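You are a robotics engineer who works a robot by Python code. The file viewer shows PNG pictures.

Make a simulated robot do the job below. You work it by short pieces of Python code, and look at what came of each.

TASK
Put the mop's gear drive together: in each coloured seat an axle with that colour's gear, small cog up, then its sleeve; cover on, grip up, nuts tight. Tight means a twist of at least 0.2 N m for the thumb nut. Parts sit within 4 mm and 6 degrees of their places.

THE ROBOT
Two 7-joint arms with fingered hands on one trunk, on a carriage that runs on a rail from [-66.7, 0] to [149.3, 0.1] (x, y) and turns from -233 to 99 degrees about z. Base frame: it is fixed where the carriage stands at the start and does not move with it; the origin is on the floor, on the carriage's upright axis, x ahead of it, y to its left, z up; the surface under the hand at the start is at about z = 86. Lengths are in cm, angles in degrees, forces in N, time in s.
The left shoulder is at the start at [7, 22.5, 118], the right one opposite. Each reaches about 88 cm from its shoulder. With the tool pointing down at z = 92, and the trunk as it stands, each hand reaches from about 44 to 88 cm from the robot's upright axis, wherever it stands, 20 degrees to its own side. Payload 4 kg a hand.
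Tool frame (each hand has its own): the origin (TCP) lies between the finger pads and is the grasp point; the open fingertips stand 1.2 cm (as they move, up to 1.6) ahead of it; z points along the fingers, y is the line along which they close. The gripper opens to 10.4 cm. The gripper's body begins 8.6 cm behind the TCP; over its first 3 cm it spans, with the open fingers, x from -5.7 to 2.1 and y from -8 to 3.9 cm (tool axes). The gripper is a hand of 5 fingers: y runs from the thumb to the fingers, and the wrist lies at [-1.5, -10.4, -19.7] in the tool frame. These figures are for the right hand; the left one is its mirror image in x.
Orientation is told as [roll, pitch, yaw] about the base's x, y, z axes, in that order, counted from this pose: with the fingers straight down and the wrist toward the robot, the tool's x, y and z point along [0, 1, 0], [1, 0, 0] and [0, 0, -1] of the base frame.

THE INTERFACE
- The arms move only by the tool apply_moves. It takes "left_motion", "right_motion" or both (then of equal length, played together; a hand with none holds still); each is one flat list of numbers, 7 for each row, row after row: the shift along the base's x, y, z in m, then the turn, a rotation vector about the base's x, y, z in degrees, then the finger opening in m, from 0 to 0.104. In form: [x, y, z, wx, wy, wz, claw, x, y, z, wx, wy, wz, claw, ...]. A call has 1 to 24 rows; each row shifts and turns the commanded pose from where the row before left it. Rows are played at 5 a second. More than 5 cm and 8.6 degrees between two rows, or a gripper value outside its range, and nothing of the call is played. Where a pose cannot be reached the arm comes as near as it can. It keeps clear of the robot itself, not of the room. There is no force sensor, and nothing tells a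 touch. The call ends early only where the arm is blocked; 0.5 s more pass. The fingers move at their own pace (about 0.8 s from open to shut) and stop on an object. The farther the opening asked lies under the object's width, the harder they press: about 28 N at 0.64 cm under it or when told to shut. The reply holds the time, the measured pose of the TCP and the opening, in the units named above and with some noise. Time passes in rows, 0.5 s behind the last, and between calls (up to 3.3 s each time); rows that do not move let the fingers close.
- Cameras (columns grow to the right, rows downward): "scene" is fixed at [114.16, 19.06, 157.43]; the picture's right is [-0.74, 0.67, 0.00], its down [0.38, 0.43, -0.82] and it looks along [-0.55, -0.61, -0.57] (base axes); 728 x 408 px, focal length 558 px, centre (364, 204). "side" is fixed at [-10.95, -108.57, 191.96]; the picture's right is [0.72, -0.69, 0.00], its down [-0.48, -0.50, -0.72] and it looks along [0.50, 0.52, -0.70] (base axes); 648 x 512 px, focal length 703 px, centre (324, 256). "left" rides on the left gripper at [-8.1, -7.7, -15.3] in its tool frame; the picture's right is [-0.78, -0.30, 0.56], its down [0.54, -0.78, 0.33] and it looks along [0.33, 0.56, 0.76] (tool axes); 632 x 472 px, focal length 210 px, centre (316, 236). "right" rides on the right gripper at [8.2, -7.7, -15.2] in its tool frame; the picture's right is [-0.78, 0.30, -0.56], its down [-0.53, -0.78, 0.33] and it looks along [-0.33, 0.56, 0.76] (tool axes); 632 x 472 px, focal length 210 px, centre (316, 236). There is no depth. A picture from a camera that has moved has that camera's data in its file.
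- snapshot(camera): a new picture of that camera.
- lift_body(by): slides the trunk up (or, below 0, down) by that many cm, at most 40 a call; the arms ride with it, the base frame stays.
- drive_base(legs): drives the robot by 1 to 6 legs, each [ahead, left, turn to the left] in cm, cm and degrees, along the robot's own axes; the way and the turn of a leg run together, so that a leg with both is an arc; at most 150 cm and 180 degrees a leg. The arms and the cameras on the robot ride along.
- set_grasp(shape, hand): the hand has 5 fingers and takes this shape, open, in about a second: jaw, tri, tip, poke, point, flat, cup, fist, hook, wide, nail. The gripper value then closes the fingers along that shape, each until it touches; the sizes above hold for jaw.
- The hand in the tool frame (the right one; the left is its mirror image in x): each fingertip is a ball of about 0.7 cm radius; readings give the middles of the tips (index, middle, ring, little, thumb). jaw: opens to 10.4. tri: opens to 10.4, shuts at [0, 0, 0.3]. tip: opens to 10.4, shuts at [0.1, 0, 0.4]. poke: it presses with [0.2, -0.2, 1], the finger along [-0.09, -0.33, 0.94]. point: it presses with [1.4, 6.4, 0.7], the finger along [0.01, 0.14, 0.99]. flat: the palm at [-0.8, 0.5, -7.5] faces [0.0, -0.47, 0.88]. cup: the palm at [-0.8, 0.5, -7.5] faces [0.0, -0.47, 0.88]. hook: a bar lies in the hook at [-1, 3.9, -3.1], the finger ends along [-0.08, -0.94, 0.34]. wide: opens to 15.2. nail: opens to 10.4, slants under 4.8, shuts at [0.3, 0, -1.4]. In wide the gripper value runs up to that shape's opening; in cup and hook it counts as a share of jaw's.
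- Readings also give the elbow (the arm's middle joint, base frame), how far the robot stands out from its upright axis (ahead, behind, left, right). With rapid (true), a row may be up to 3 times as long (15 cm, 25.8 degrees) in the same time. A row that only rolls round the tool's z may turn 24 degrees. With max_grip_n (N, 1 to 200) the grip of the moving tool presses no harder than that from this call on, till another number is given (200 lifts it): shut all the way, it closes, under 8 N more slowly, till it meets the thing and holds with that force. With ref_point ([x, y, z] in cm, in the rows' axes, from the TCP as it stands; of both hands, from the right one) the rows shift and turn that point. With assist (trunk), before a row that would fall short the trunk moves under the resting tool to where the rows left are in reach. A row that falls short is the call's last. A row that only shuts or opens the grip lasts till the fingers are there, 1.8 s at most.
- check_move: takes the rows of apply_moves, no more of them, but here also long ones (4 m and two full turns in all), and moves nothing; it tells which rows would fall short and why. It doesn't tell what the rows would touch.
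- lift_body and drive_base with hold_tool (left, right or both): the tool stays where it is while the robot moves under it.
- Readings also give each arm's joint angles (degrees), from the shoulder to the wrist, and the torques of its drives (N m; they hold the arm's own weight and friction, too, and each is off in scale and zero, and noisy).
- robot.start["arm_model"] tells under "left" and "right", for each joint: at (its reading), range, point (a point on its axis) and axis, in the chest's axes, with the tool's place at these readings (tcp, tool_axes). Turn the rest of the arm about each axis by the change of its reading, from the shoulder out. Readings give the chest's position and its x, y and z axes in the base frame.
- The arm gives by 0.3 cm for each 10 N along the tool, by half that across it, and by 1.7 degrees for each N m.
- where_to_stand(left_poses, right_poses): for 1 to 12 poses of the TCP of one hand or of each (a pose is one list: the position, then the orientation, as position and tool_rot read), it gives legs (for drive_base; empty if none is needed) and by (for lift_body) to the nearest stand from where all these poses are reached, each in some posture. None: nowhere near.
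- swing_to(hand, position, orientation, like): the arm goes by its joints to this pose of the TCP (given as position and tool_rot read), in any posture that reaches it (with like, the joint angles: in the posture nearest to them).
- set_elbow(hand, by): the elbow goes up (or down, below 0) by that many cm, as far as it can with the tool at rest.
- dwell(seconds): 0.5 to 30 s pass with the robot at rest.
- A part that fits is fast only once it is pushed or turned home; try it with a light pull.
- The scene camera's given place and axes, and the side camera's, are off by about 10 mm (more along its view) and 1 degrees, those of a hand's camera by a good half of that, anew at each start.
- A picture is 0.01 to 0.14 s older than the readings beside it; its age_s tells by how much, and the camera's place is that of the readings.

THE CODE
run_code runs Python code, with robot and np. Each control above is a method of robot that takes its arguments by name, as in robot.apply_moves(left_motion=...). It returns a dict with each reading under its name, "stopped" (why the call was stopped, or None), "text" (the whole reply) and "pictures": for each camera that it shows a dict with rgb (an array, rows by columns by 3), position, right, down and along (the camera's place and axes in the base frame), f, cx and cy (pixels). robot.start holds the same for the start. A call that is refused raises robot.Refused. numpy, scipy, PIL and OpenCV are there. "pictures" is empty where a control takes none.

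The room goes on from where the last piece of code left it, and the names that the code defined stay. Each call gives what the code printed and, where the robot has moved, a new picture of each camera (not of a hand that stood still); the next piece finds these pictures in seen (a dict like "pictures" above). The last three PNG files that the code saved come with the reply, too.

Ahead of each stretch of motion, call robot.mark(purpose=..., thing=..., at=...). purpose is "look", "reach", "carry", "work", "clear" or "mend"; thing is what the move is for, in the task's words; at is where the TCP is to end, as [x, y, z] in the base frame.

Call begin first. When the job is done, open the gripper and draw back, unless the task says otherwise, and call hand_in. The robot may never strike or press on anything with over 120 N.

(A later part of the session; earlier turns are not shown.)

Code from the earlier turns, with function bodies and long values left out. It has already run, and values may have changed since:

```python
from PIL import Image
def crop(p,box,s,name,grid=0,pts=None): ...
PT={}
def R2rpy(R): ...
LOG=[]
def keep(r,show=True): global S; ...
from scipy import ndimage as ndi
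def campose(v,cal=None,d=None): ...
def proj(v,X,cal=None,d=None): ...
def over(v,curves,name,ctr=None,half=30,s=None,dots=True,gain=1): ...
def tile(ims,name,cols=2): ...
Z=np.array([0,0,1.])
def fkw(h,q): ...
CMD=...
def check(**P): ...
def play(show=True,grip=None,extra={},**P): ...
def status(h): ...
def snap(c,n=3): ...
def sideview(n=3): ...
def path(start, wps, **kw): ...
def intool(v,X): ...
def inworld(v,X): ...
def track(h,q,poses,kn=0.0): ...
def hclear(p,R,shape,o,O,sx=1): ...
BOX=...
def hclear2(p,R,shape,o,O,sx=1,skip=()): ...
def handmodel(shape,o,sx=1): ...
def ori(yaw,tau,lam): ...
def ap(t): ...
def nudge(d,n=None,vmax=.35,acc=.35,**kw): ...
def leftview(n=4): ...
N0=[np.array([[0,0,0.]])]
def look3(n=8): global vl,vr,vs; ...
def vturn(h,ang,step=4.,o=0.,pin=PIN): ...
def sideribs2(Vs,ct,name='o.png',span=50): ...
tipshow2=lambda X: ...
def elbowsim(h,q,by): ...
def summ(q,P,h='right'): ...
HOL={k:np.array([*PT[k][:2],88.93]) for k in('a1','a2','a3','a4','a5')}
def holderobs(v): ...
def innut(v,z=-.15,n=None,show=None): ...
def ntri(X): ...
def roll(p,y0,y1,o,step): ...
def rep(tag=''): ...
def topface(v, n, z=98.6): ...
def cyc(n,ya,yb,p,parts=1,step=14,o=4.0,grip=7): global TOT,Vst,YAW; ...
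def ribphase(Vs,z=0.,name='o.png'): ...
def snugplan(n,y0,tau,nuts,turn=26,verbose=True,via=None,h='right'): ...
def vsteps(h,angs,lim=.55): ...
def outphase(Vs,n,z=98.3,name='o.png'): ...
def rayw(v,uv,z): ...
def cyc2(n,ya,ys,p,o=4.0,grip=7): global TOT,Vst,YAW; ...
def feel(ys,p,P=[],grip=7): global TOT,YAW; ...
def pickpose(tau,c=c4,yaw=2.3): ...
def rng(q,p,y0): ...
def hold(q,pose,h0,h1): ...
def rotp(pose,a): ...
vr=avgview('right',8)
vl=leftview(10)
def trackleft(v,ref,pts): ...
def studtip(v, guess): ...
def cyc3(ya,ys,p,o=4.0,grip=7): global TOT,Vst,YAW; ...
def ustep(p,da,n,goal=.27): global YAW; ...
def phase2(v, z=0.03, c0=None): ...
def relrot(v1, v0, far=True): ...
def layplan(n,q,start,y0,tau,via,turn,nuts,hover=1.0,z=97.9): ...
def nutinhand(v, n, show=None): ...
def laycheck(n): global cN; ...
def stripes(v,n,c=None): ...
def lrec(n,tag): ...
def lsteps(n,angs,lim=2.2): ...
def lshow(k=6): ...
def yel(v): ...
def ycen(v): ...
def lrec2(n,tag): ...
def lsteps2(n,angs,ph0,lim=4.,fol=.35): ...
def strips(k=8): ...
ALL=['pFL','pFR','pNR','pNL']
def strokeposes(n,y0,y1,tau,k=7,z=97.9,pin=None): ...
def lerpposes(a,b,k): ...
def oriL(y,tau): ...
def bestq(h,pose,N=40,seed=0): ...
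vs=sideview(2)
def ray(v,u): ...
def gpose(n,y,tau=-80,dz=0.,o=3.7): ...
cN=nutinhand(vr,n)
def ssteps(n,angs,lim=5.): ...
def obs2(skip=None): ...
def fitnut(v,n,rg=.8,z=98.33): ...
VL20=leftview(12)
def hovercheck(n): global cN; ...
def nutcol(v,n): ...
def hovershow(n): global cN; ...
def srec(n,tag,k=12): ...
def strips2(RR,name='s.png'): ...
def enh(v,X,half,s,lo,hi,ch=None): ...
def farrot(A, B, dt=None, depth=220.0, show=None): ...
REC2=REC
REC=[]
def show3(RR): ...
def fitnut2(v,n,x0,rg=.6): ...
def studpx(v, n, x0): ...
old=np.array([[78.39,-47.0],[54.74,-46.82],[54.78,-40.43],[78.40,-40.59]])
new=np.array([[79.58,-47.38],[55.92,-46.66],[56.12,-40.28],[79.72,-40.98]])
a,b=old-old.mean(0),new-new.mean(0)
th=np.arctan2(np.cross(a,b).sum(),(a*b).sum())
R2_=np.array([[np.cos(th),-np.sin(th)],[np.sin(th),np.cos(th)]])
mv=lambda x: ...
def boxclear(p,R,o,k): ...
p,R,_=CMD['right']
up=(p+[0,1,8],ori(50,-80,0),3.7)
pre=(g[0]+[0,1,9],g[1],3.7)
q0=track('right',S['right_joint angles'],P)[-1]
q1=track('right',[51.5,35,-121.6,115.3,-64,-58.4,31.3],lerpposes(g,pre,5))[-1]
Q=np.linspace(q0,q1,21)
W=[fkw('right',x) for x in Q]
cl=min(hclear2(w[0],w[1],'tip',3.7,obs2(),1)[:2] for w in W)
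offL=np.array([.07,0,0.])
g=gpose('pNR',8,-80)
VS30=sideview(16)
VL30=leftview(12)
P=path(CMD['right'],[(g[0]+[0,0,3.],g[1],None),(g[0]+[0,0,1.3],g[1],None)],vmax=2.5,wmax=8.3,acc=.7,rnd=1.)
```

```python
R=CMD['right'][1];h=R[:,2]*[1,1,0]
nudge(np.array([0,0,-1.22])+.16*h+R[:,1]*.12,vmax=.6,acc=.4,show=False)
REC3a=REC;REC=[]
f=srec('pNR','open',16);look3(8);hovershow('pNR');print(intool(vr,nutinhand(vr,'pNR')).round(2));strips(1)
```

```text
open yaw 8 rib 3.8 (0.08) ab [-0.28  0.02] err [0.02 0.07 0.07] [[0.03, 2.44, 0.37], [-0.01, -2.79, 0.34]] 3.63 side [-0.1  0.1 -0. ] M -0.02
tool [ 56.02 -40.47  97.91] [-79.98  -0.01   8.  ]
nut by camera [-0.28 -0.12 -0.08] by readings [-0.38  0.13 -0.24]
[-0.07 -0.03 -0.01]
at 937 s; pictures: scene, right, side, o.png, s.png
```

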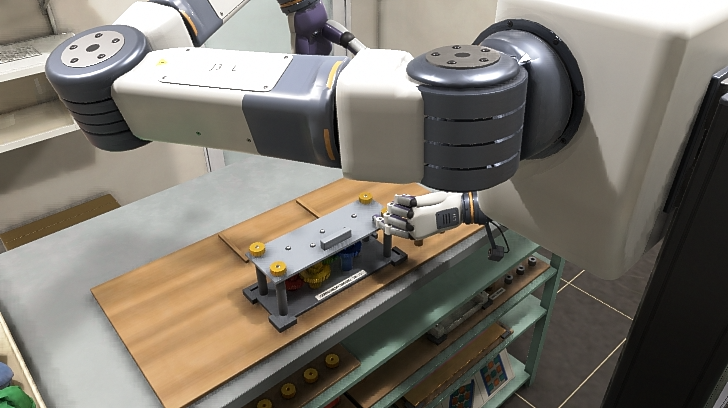

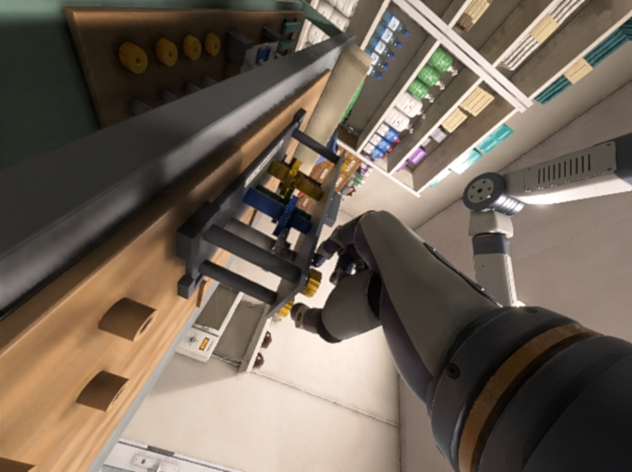

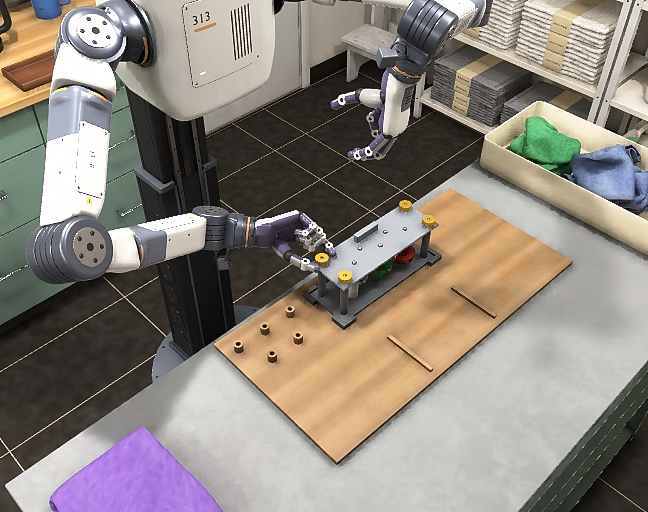

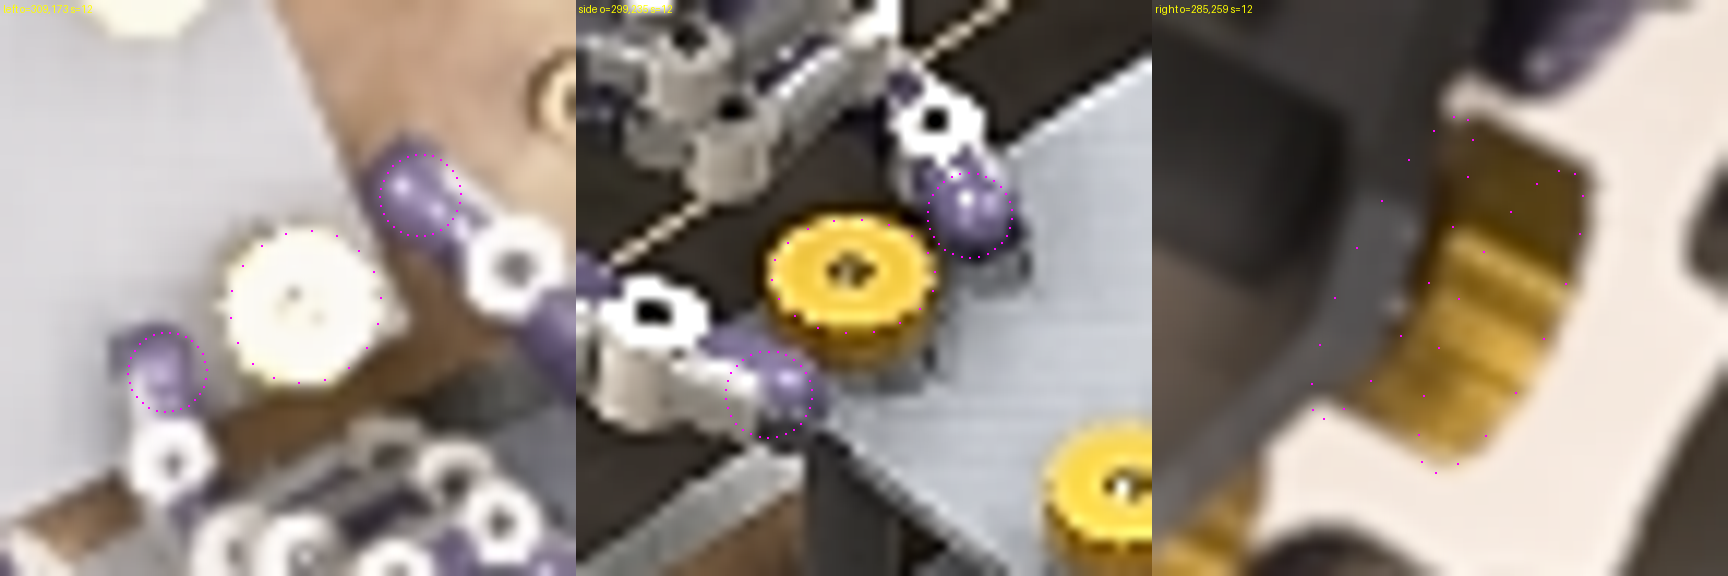

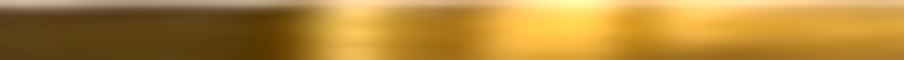

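```python
robot.mark(purpose='work',thing='thumb nut',at=[56.1,-40.3,97.9])
p,R,_=CMD['right']
play(right=[(p,R,0.),(p,R,0.),(p,R,0.)],grip=20,show=False)
f=srec('pNR','shut');T=np.array(S['right_fingertips'])[[0,4]]
if 3.0<T[0,1]-T[1,1]<3.5 and np.linalg.norm(f)<5: ssteps('pNR',[5])
X=np.array([*PT['pNR'][:2],98.2])
def show3(RR,half=15):
    tile([enh(r['vl'],X,half,10,0,255) for r in RR]+[enh(r['vs'],X,half,10,0,255) for r in RR]+[Image.fromarray(np.clip(r['v']['rgb'][264:299,294:329].astype(float)*1.3,0,255).astype(np.uint8)).resize((300,300),Image.LANCZOS) for r in RR],'o.png',cols=len(RR))
show3(REC);strips(len(REC))
```

```text
shut yaw 8 rib 0.2 (0.09) ab [-0.59  0.05] err [ 0.04 -0.31 -0.17] [[0.02, 1.44, 0.32], [0.05, -1.5, 0.15]] 1.88 side [ 1.   1.6 -0.9] M -0.43
at 939 s; pictures: scene, right, side, o.png, s.png
```

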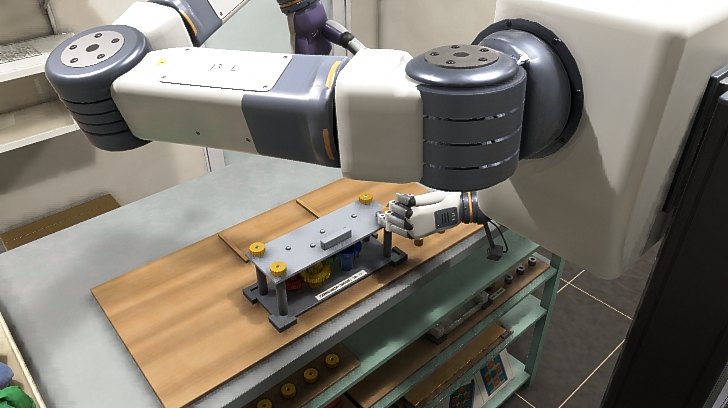

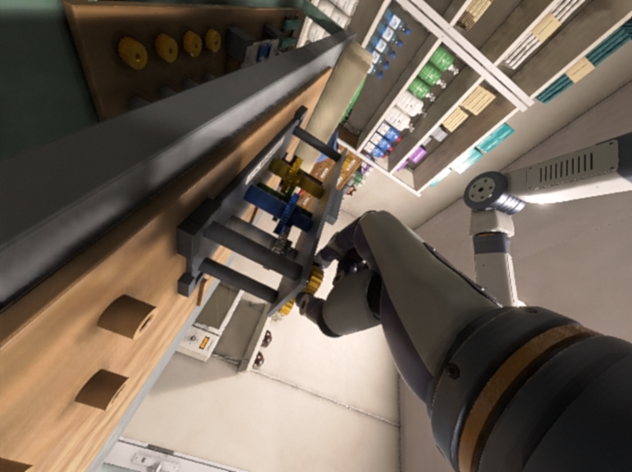

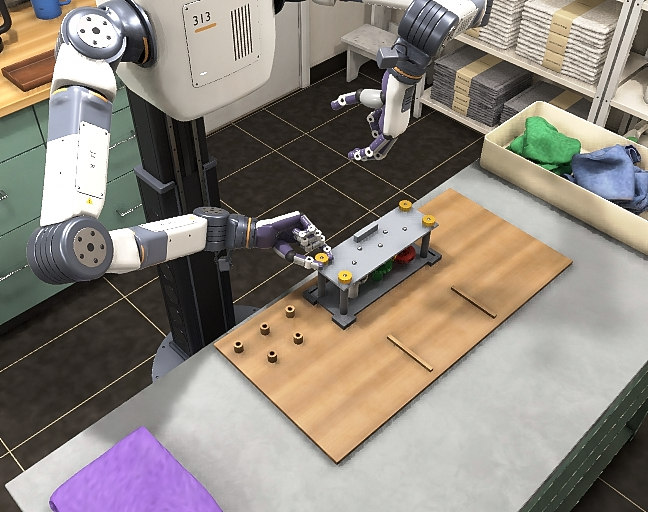

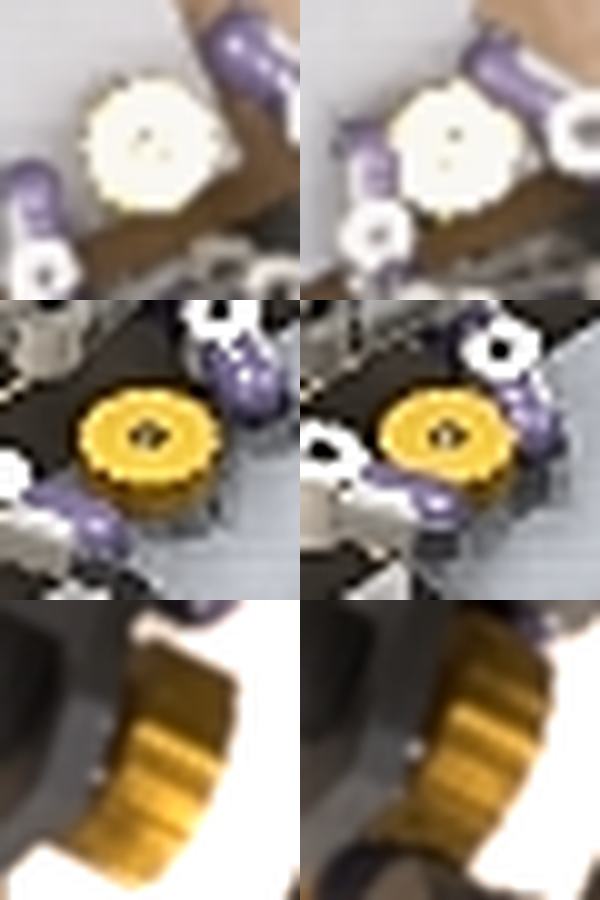

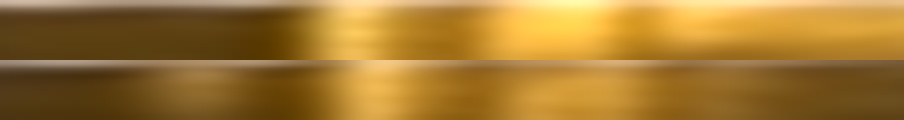

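```python
PIVOT=np.array([.15,0,-.1])
def tsteps(n,angs,lim=5.5,fol=.35,free=1):
    for k,a in enumerate(angs):
        ph=REC[-1]['ph'];P=vturn('right',a,step=2.6,pin=PIVOT)
        play(right=P,show=False);f=srec(n,'turn');T=np.array(S['right_fingertips'])[[0,4]];d=(REC[-1]['ph']-ph+8)%22.5-8
        sh=studpx(REC[-1]['vs'],'pNL',(0,0))-SREF;print('   followed %.1f of %.0f'%(d,a),'drive moved',(studpx(REC[-1]['vs'],'pFR',(0,0))-SREF2).round(2),sh.round(2))
        if np.linalg.norm(f)>lim or T[0,1]-T[1,1]<2.5 or np.abs(T[:,0]).max()>.55 or (d<fol*a and k>=free): print('stop');return False
    return True
SREF=studpx(VS30,'pNL',(0,0));SREF2=studpx(VS30,'pFR',(0,0));print((studpx(REC[-1]['vs'],'pFR',(0,0))-SREF2).round(2))
tsteps('pNR',[5,5]);show3(REC[-4:]);strips(len(REC))
```

```text
[-0.02  0.01]
turn yaw 3 rib 0.4 (0.08) ab [-0.59  0.07] err [ 0.03 -0.38  0.06] [[0.17, 1.32, 0.32], [0.05, -1.5, 0.15]] 1.87 side [ 0.5  1.7 -0.9] M -0.43
   followed 0.2 of 5 drive moved [-0.02  0.01] [-0.01  0.01]
turn yaw -2 rib 13.4 (0.02) ab [-0.76  0.23] err [-0.1  -0.54  0.27] [[0.41, 0.37, 0.03], [0.11, -0.72, -0.03]] 1.48 side [ 5.3  3.4 -2.2] M -0.97
   followed 13.0 of 5 drive moved [-0.31  0.12] [-0.35  0.3 ]
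stop
at 943 s; pictures: scene, right, side, o.png, s.png
```

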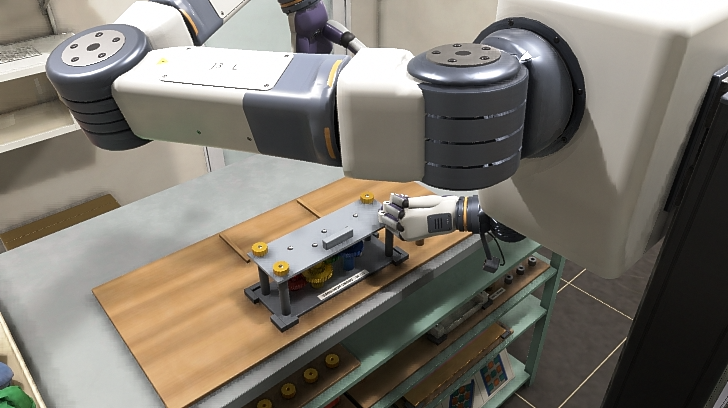

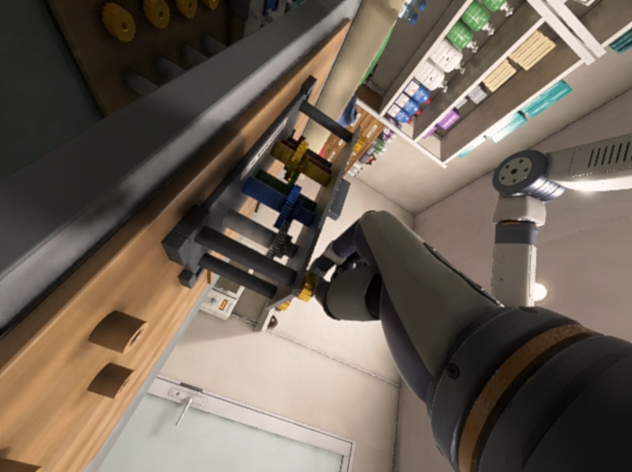

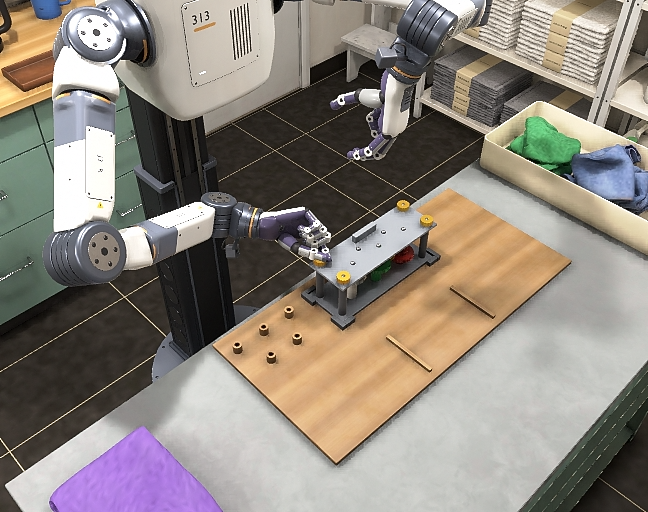

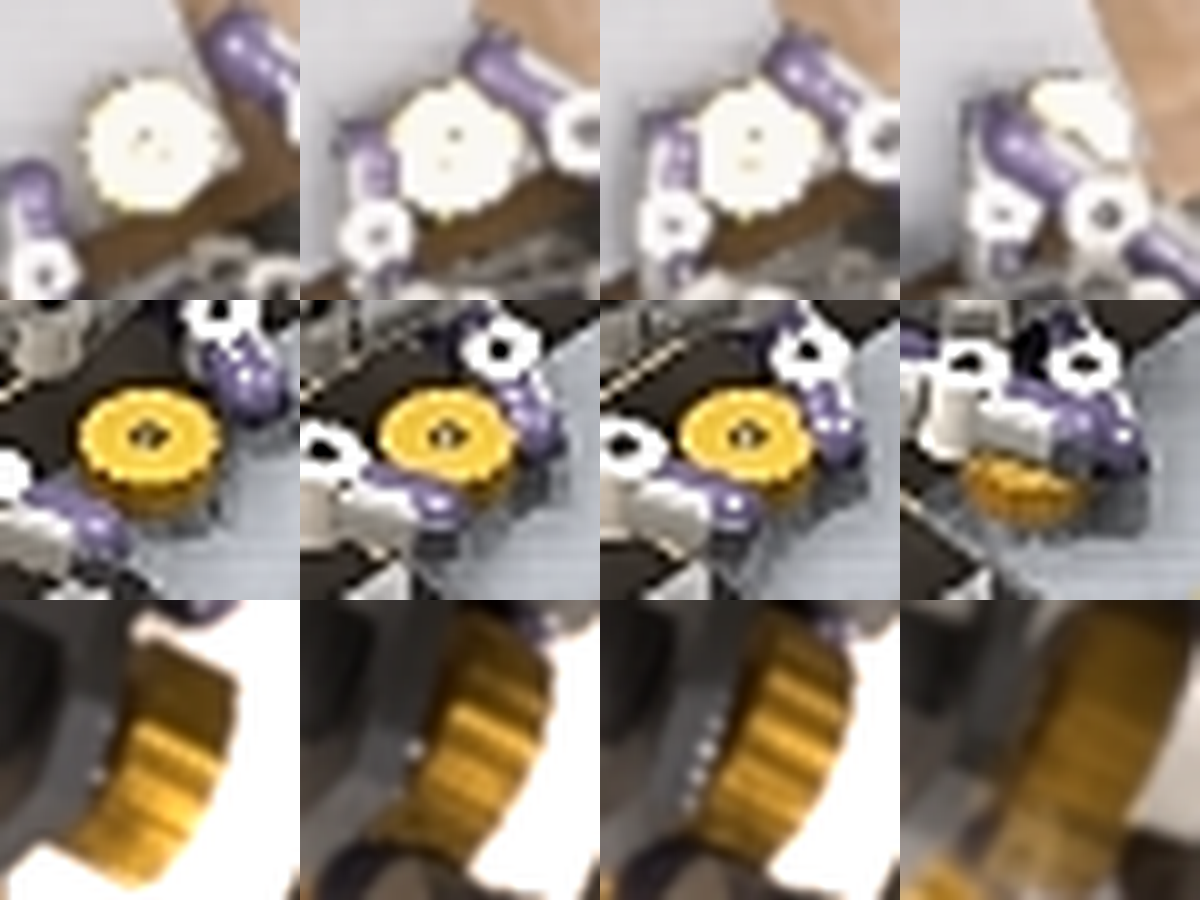

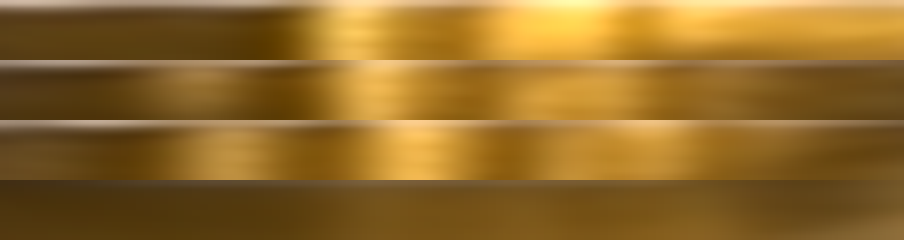

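```python
robot.mark(purpose='mend',thing='thumb nut',at=[56.,-40.3,100.5])
p,R,_=CMD['right']
play(right=[(p+[0,0,.8],R,0.),(p+[0,0,1.7],R,0.),(p+[0,0,2.3],R,3.7),(p+[0,0,2.5],R,3.7)])
look3(16);sc=snap('scene',16)
for n in ALL: print(n,(studpx(vs,n,(-.2,.1))-studpx(VS30,n,(0,0))).round(2),(studpx(vl,n,(-.2,.1))-studpx(VL30,n,(0,0))).round(2) if n=='pFR' else '')
X=np.array([*PT['pNR'][:2],98.2])
tile([over(vl,N0,None,ctr=X,half=25,s=10),over(vs,N0,None,ctr=X,half=25,s=10),over(vr,N0,None,ctr=X,half=25,s=10),crop(sc,(365,188,415,238),10,None)],'o.png',cols=4)
```

```text
t 944.2 right pos [ 56.16 -40.59 100.54] err [-0.01 -0.13 -0.03] rot [-80.0, 0.0, -1.9] rerr [ 0.  -0.   0.1] open 3.1 
  tips [[0.09, 2.51, 0.39], [-0.93, -0.37, -4.72], [-2.53, -0.68, -5.8], [-3.61, -0.85, -6.18], [-0.09, -2.55, 0.37]] 
  q [46.5, 36.4, -115.8, 120.9, -58.7, -67.0, 21.7] tau [9.8, 1.19, 3.26, 4.99, -0.55, -0.31, 0.14]
tool [ 56.11 -40.47 100.55] [-80.24   0.06  -2.  ]
pFL [-0.32  0.25] 
pFR [-0.32  0.08] [-0.29  0.06]
pNR [-0.19 -0.15] 
pNL [-0.35  0.28]
at 944 s; pictures: scene, right, side, o.png
```

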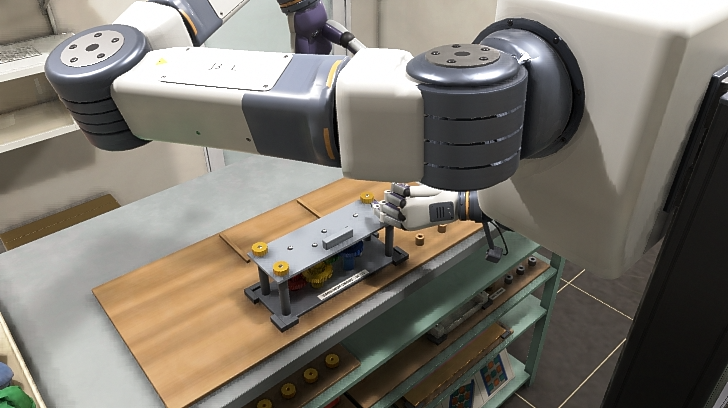

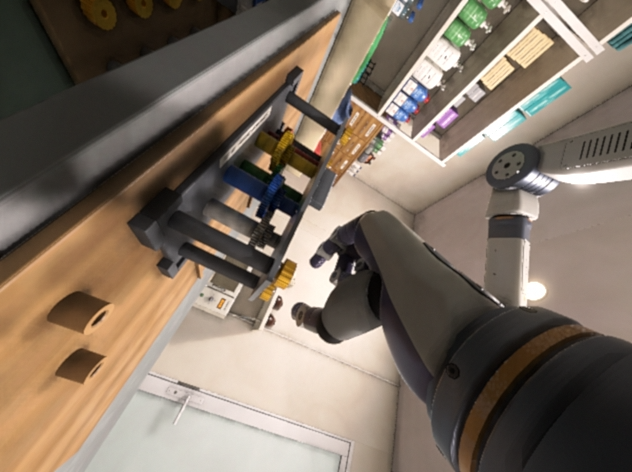

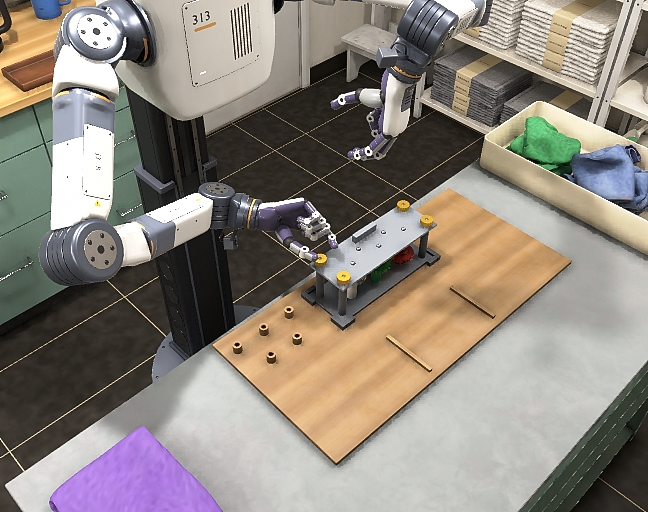

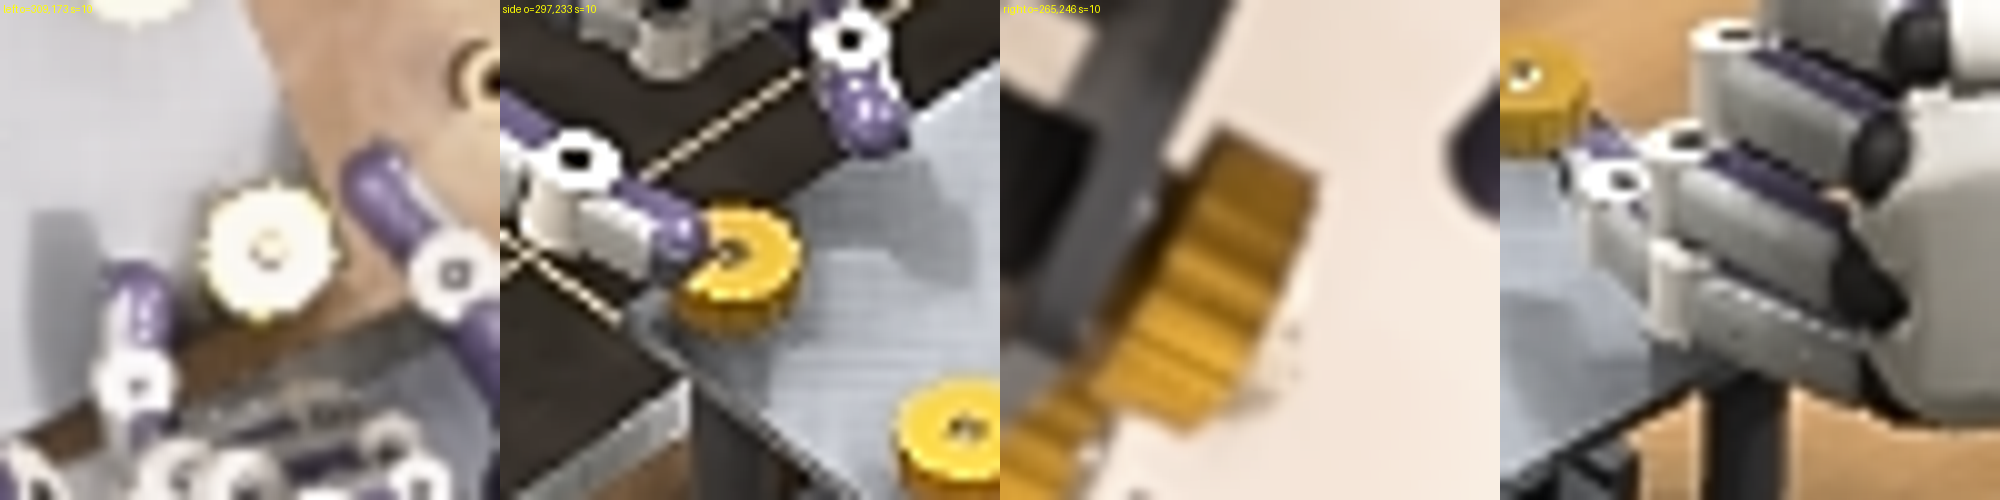

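```python
def ribfit(v,c0,z=98.33,ch=1,sect=None):
    # outline radius round the nut in a top view; centre from the first harmonic, rib phase from the sixteenth
    c=np.array([c0[0],c0[1],z]);a=np.radians(np.arange(360));U=np.stack([np.cos(a),np.sin(a),0*a],1);g=v['rgb'].astype(float);g=g[...,:2].mean(-1) if ch==1 else g[...,0]-g[...,2]
    rr=np.arange(.8,1.85,.025)
    for it in range(5):
        Uv=proj(v,c+rr[:,None,None]*U[None]);I=ndi.map_coordinates(g,[Uv[...,1]-.5,Uv[...,0]-.5],order=3)
        inn=ndi.gaussian_filter1d(I[:6].mean(0),12,mode='wrap');out=ndi.gaussian_filter1d(I[-9:].mean(0),6,mode='wrap');con=inn-out
        r=.8+.025*((I-out)/np.maximum(con,15)).clip(-.3,1.3)[:-6].sum(0);w=np.clip(con,0,50)/50*(np.abs(r-np.median(r))<.3)
        A=np.stack([1+0*a,np.cos(a),np.sin(a),np.cos(2*a),np.sin(2*a)],1);x=np.linalg.lstsq(A*w[:,None],r*w,rcond=None)[0];c[:2]+=x[1:3]
    d=r-ndi.gaussian_filter1d(r,9,mode='wrap');f=(d*w*np.exp(-16j*a));tot=f.sum()/w.sum()
    qs=[(f*np.exp(-(((np.arange(360)-k+180)%360-180)/40.)**2)).sum()/70 for k in(0,90,180,270)]
    return c[:2].round(2),round(-np.degrees(np.angle(tot))/16,1),round(abs(tot),3),['%.1f(%.3f)'%(-np.degrees(np.angle(q))/16,abs(q)) for q in qs]
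VL40=vl;VS40=vs
print('nut 3 (anticlockwise positive, mod 22.5)')
for nm,v,c in(('before nut 2',VL20,(54.8,-40.45)),('3a open',REC3a[0]['vl'],(54.8,-40.45)),('3a shut',REC3a[1]['vl'],(54.8,-40.45)),('3a step 1',REC3a[2]['vl'],(54.8,-40.45)),('after 3a',VL30,(56.2,-40.3)),('3b open',REC[0]['vl'],(56.2,-40.3)),('3b shut',REC[1]['vl'],(56.2,-40.3)),('3b step 1',REC[2]['vl'],(56.2,-40.3)),('now',VL40,(55.9,-40.25))): print(nm,ribfit(v,c))
print('nut 2')
for nm,v,c in(('before',VL20,(54.8,-46.87)),('open',REC2[0]['vl'],(54.8,-46.87)),('after',REC2[-1]['vl'],(54.75,-46.87)),('3a open',REC3a[0]['vl'],(54.75,-46.87)),('after 3a',VL30,(56.,-46.7)),('3b open',REC[0]['vl'],(56,-46.7)),('now',VL40,(55.7,-46.65))): print(nm,ribfit(v,c))
```

```text
nut 3 (anticlockwise positive, mod 22.5)
before nut 2 (array([ 54.8 , -40.43]), np.float64(6.5), np.float64(0.014), ['6.0(0.022)', '3.5(0.014)', '-10.9(0.003)', '7.4(0.023)'])
3a open (array([ 54.76, -40.48]), np.float64(8.2), np.float64(0.019), ['6.4(0.031)', '10.5(0.019)', '6.9(0.017)', '9.0(0.019)'])
3a shut (array([ 54.74, -40.5 ]), np.float64(8.4), np.float64(0.021), ['8.6(0.047)', '9.1(0.015)', '5.2(0.018)', '9.5(0.014)'])
3a step 1 (array([ 54.66, -40.45]), np.float64(11.0), np.float64(0.009), ['10.0(0.022)', '-9.2(0.020)', '10.8(0.013)', '4.1(0.006)'])
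after 3a (array([ 56.19, -40.28]), np.float64(-8.0), np.float64(0.011), ['-6.5(0.020)', '-7.3(0.005)', '-5.6(0.014)', '10.3(0.021)'])
3b open (array([ 56.13, -40.26]), np.float64(-8.1), np.float64(0.013), ['-6.4(0.026)', '-8.7(0.005)', '-6.2(0.005)', '-10.0(0.028)'])
3b shut (array([ 56.1 , -40.17]), np.float64(10.4), np.float64(0.006), ['10.8(0.013)', '-11.0(0.015)', '-9.0(0.003)', '1.4(0.013)'])
3b step 1 (array([ 56.09, -40.16]), np.float64(-5.8), np.float64(0.006), ['-5.0(0.006)', '-10.1(0.018)', '-6.1(0.007)', '-0.2(0.015)'])
now (array([ 55.83, -40.21]), np.float64(-9.3), np.float64(0.007), ['7.8(0.016)', '-4.9(0.006)', '-6.1(0.002)', '-6.9(0.019)'])
nut 2
before (array([ 54.78, -46.92]), np.float64(-0.0), np.float64(0.015), ['-0.2(0.018)', '-0.3(0.020)', '0.9(0.012)', '-0.5(0.010)'])
open (array([ 54.78, -46.9 ]), np.float64(0.4), np.float64(0.012), ['-0.0(0.021)', '-0.8(0.013)', '3.7(0.005)', '1.2(0.008)'])
after (array([ 54.69, -46.94]), np.float64(-2.7), np.float64(0.011), ['-7.7(0.008)', '-1.5(0.010)', '-3.3(0.022)', '-2.4(0.009)'])
3a open (array([ 54.63, -46.93]), np.float64(-3.2), np.float64(0.007), ['-7.4(0.008)', '-4.8(0.006)', '-3.9(0.010)', '-0.9(0.012)'])
after 3a (array([ 55.95, -46.76]), np.float64(-3.3), np.float64(0.007), ['0.2(0.021)', '-8.6(0.009)', '-9.1(0.006)', '-3.8(0.010)'])
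3b open (array([ 55.95, -46.76]), np.float64(-2.5), np.float64(0.006), ['0.7(0.021)', '-9.1(0.007)', '-9.8(0.007)', '-3.2(0.011)'])
now (array([ 55.65, -46.69]), np.float64(-5.3), np.float64(0.015), ['0.4(0.011)', '-5.6(0.018)', '-6.0(0.017)', '-5.3(0.018)'])
at 944 s; pictures: none, as the robot has not moved
```

```python
for n,d in(('pFL',(-.31,.26)),('pFR',(-.3,.07)),('pNR',(-.34,.07)),('pNL',(-.35,.26))): PT[n]=PT[n]+[*d,0]
for k in BOX:
    if k!='table': x0,x1,y0,y1,z=BOX[k];BOX[k]=(x0-.32,x1-.32,y0+.07,y1+.07,z)
for k in HOL: HOL[k]=HOL[k]+[-.33,-.05,0]
for k in list(PT):
    if k not in ALL and (k[0] in 'sa') and len(k)==2: PT[k]=PT[k]+[-.32,.15,0]
def sidecentre(v,c):
    # place across the line of sight from the nut's two upright edges
    t=campose(v)[1];d=(c-t)*[1,1,0];d/=np.linalg.norm(d);e1=np.cross(d,Z);y=yel(v);s=np.arange(-1.9,1.91,.02);zz=np.linspace(-.2,-.7,8)
    U=proj(v,c+s[None,:,None]*e1+zz[:,None,None]*Z);a=v['rgb'].astype(float)[...,2];I=ndi.map_coordinates(a,[U[...,1]-.5,U[...,0]-.5],order=3).mean(0);g=np.gradient(ndi.gaussian_filter1d(I,2))
    l=s[np.argmin(np.where((s<-.8),g,9e9))];r=s[np.argmax(np.where(s>.8,g,-9e9))];return c+e1*(l+r)/2,r-l
ims=[]
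old=PT['pNR'].copy()
for nm,v,sh in(('3b open',REC[0]['v'],(.34,-.07,0)),('now',vr,(0,0,0))):
    PT['pNR']=old+sh;c=nutcol(v,'pNR');c2,w=sidecentre(v,c);ph,am,I,_=stripes(v,'pNR',c2);print(nm,c.round(2),c2.round(2),'width %.2f'%w,'rib %.1f (%.2f)'%(ph,am),'with colour fit %.1f'%stripes(v,'pNR',c)[0],'view from',np.degrees(np.arctan2(*(campose(v)[1]-c)[[1,0]])).round(1))
    ims.append(Image.fromarray(np.clip(I*1.3,0,255).astype(np.uint8)).resize((113*8,80),Image.BICUBIC))
PT['pNR']=old
tile(ims,'o.png',cols=1)
```

```text
3b open [ 55.89 -40.46  98.2 ] [ 55.98 -40.41  98.2 ] width 2.52 rib 3.6 (0.08) with colour fit 8.4 view from 120.2
now [ 55.65 -40.26  98.3 ] [ 55.69 -40.24  98.3 ] width 2.56 rib 5.9 (0.06) with colour fit 7.8 view from 109.5
at 944 s; pictures: o.png
```

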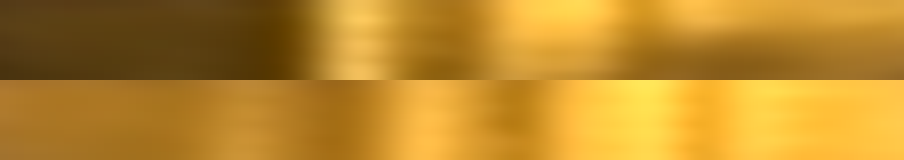

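```python
look3(16);hovershow('pNR');c2,w=sidecentre(vr,cN);print('by edges',intool(vr,c2).round(2),w)
print('nut in the top view',ribfit(vl,PT['pNR'][:2])[0],PT['pNR'])
```

```text
tool [ 56.11 -40.47 100.55] [-80.24   0.06  -2.  ]
nut by camera [ 2.25 -0.46  0.19] by readings [ 2.23 -0.34  0.13]
by edges [ 2.25 -0.43  0.17] 2.5600000000000023
nut in the top view [ 55.83 -40.21] [ 55.78 -40.21  98.5 ]
at 944 s; pictures: o.png
```

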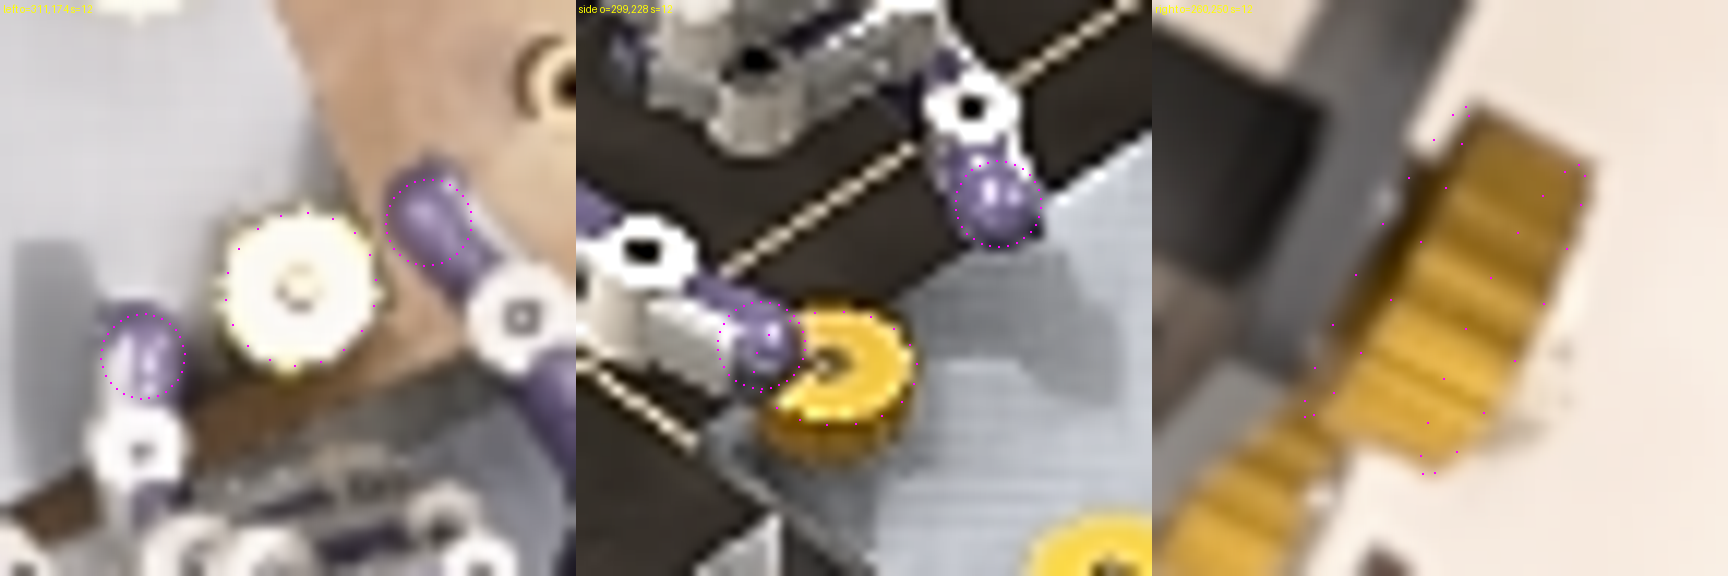

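```python
robot.mark(purpose='reach',thing='thumb nut',at=[55.8,-40.2,97.8])
N=inworld(vr,np.array([2.25,-.38,.08]));R=ori(-10,-83,0);g=CMD['right'][0]+(N-R@np.array([-.48,0,.02])-vr['tp'])
P=path(CMD['right'],[(g+[0,0,1.5],R,None),(g,R,None)],vmax=.7,wmax=4,acc=.4,rnd=.3)
print(g.round(2),len(P),hclear2(g+vr['tp']-CMD['right'][0],R,'tip',3.7,obs2('pNR'),1),check(right=P+[(g,ori(y,-83,0),0) for y in(-20,-30,-40)])[:22])
play(right=P,show=False);REC3b=REC;REC=[]
f=srec('pNR','open',16);look3(12);hovershow('pNR');c2,w=sidecentre(vr,cN);print('by edges',intool(vr,c2).round(2),w,'rib',stripes(vr,'pNR',c2)[:2])
```

```text
[ 55.81 -40.07  97.87] 6 (-0.1, 'cover', [0.3, 3.4, -1.9]) every row is in reach

open yaw -10 rib 6.7 (0.09) ab [-0.13  0.14] err [ 0.02 -0.07 -0.05] [[0.09, 2.51, 0.39], [-0.17, -2.65, 0.29]] 3.58 side [ 0.3  0.2 -0.1] M -0.06
tool [ 55.72 -40.05  97.78] [-83.11   0.17  -9.95]
nut by camera [-0.5  -0.09  0.18] by readings [-0.56  0.07  0.08]
by edges [-0.5  -0.05  0.16] 2.5400000000000023 rib (np.float64(6.454067690557861), np.float64(0.10384507920293373))
at 946 s; pictures: scene, right, side, o.png
```

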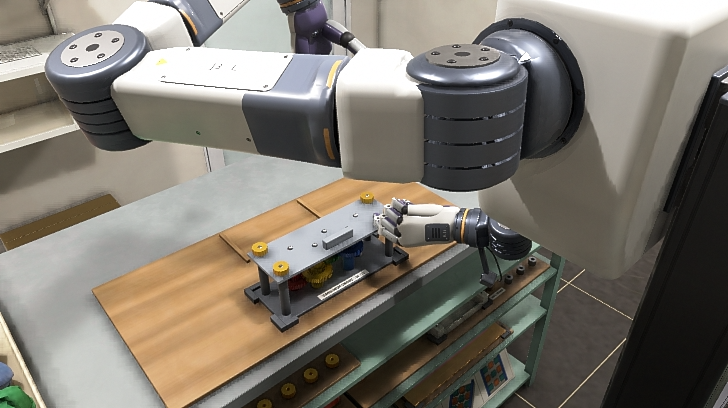

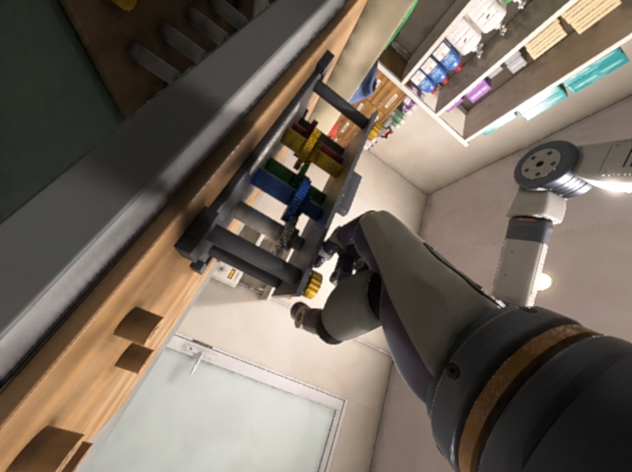

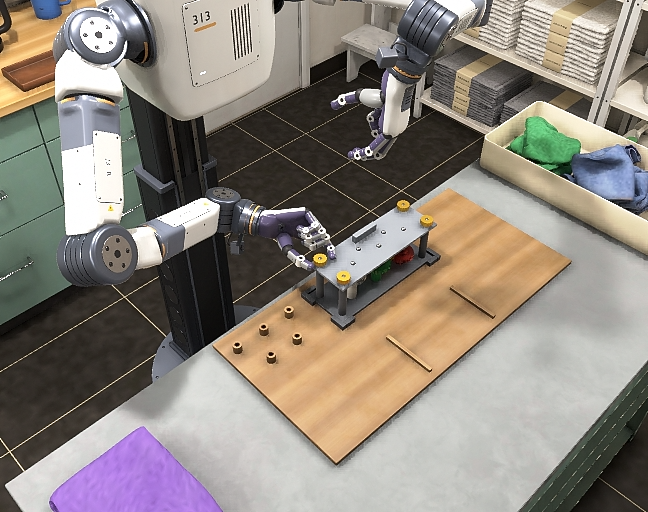

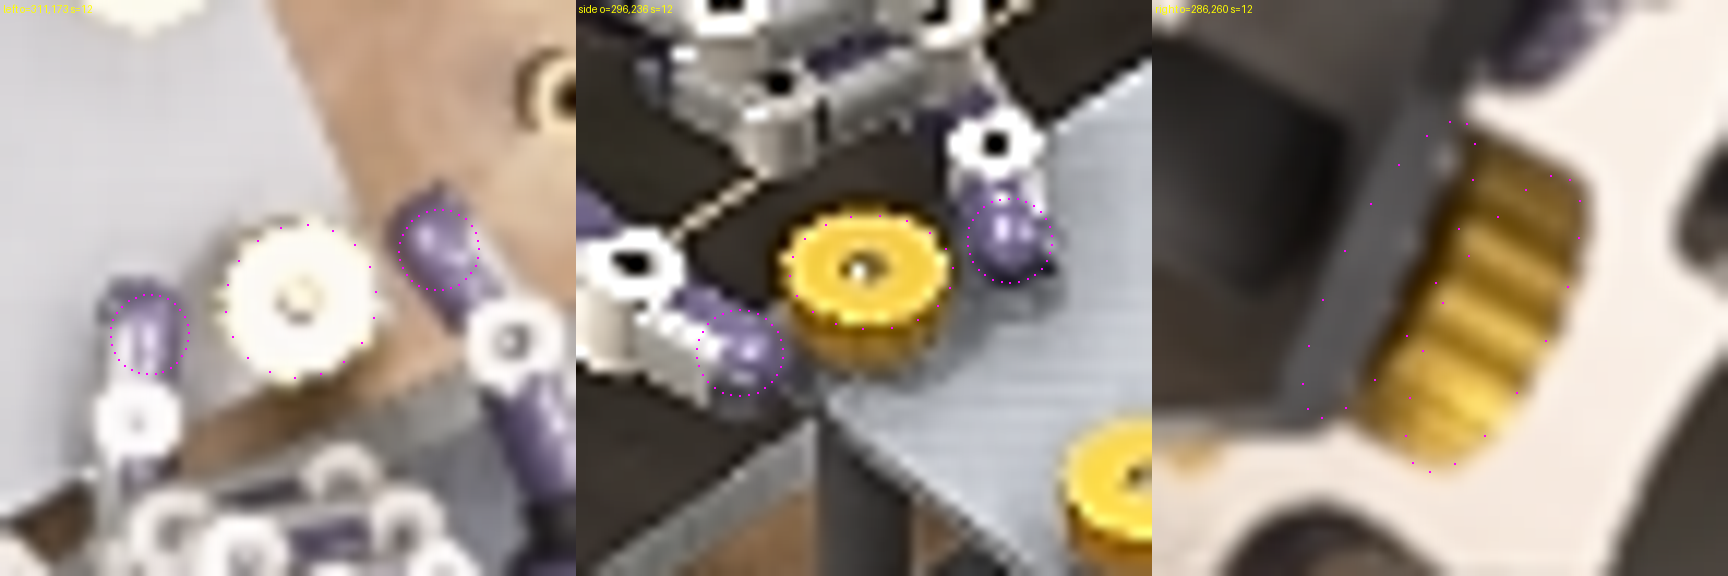

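```python
robot.mark(purpose='work',thing='thumb nut',at=[55.8,-40.2,97.8])
p,R,_=CMD['right'];p=p+R[:,2]*[1,1,0]*.07
play(right=[(p,R,0.),(p,R,0.),(p,R,0.)],grip=20,show=False)
f=srec('pNR','shut');X=np.array([*PT['pNR'][:2],98.2]);show3(REC);strips(len(REC))
SREF=studpx(VS40,'pNL',(0,0));SREF2=studpx(VS40,'pFR',(0,0));print((studpx(REC[-1]['vs'],'pFR',(0,0))-SREF2).round(2))
v=REC[-1]['v'];print(intool(v,nutcol(v,'pNR')).round(2),intool(v,[*PT['pNR'][:2],98.33]).round(2))
```

```text
shut yaw -10 rib 2.1 (0.09) ab [-0.26  0.26] err [ 0.07 -0.17 -0.08] [[0.07, 1.44, 0.41], [-0.09, -1.83, 0.26]] 1.74 side [ 0.7 -0.  -0. ] M -0.01
[-0.02 -0.  ]
[-0.46 -0.19 -0.09] [-0.55 -0.13 -0.17]
at 947 s; pictures: scene, right, side, o.png, s.png
```

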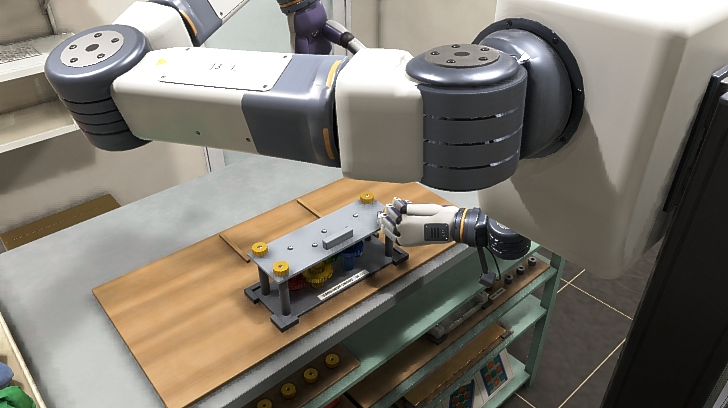

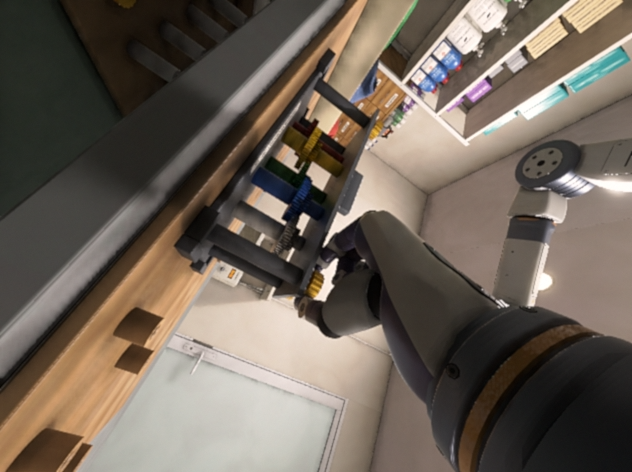

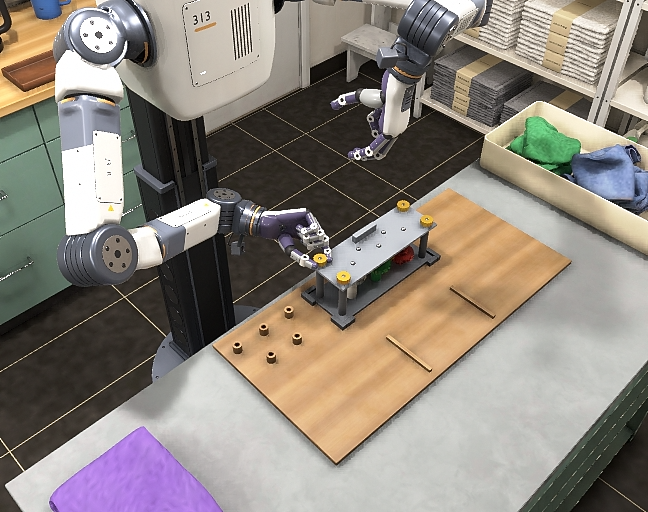

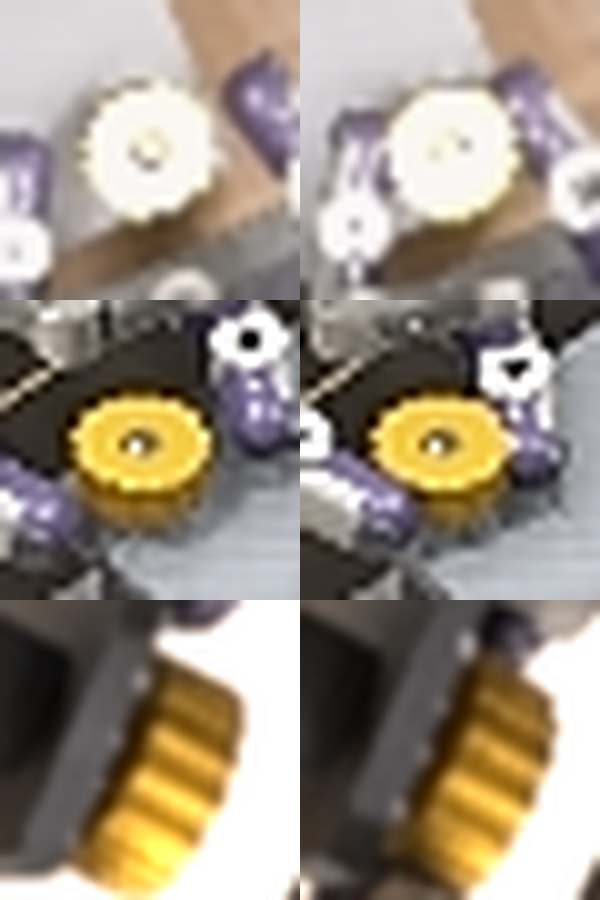

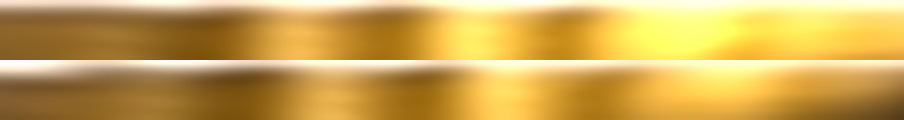

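```python
PIVOT=np.array([.05,-.12,-.03])
def usteps(n,angs,lim=4.5,lag0=0,maxlag=9.):
    global LAG
    LAG=lag0
    for k,a in enumerate(angs):
        ph=REC[-1]['ph'];P=vturn('right',a,step=2.1,pin=PIVOT)
        play(right=P,show=False);f=srec(n,'turn');T=np.array(S['right_fingertips'])[[0,4]];d=(REC[-1]['ph']-ph+8)%22.5-8;LAG+=a-d
        v=REC[-1]['v'];top=intool(v,nutcol(v,n));print('   followed %.1f of %.0f, lag %.1f'%(d,a,LAG),'nut top',top.round(2),'drive moved',(studpx(REC[-1]['vs'],'pFR',(0,0))-SREF2).round(2))
        if np.linalg.norm(f)>lim or T[0,1]-T[1,1]<2.9 or np.abs(T[:,0]).max()>.5 or T[1,0]-top[0]<.2 or LAG>maxlag: print('stop');return False
    return True
usteps('pNR',[4,4,4]);show3(REC[-4:]);strips(len(REC))
```

```text
turn yaw -14 rib 4.7 (0.09) ab [-0.29  0.28] err [-0.04 -0.27 -0.09] [[0.05, 1.49, 0.33], [-0.02, -1.73, 0.16]] 1.67 side [ 0.2 -0.1  0. ] M 0.03
   followed 2.6 of 4, lag 1.4 nut top [-0.52 -0.11 -0.1 ] drive moved [-0.02  0.  ]
turn yaw -18 rib 9.4 (0.08) ab [-0.29  0.29] err [-0.06 -0.28 -0.1 ] [[0.05, 1.49, 0.33], [-0.02, -1.73, 0.16]] 1.62 side [ 0.7 -0.2  0. ] M 0.03
   followed 4.6 of 4, lag 0.8 nut top [-0.49 -0.11 -0.15] drive moved [-0.02  0.  ]
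turn yaw -22 rib 12.7 (0.08) ab [-0.29  0.28] err [-0.07 -0.27 -0.09] [[0.05, 1.49, 0.33], [-0.02, -1.73, 0.16]] 1.62 side [ 0.9  0.6 -0.4] M -0.17
   followed 3.3 of 4, lag 1.5 nut top [-0.48 -0.13 -0.17] drive moved [-0.02  0.  ]
at 950 s; pictures: scene, right, side, o.png, s.png
```

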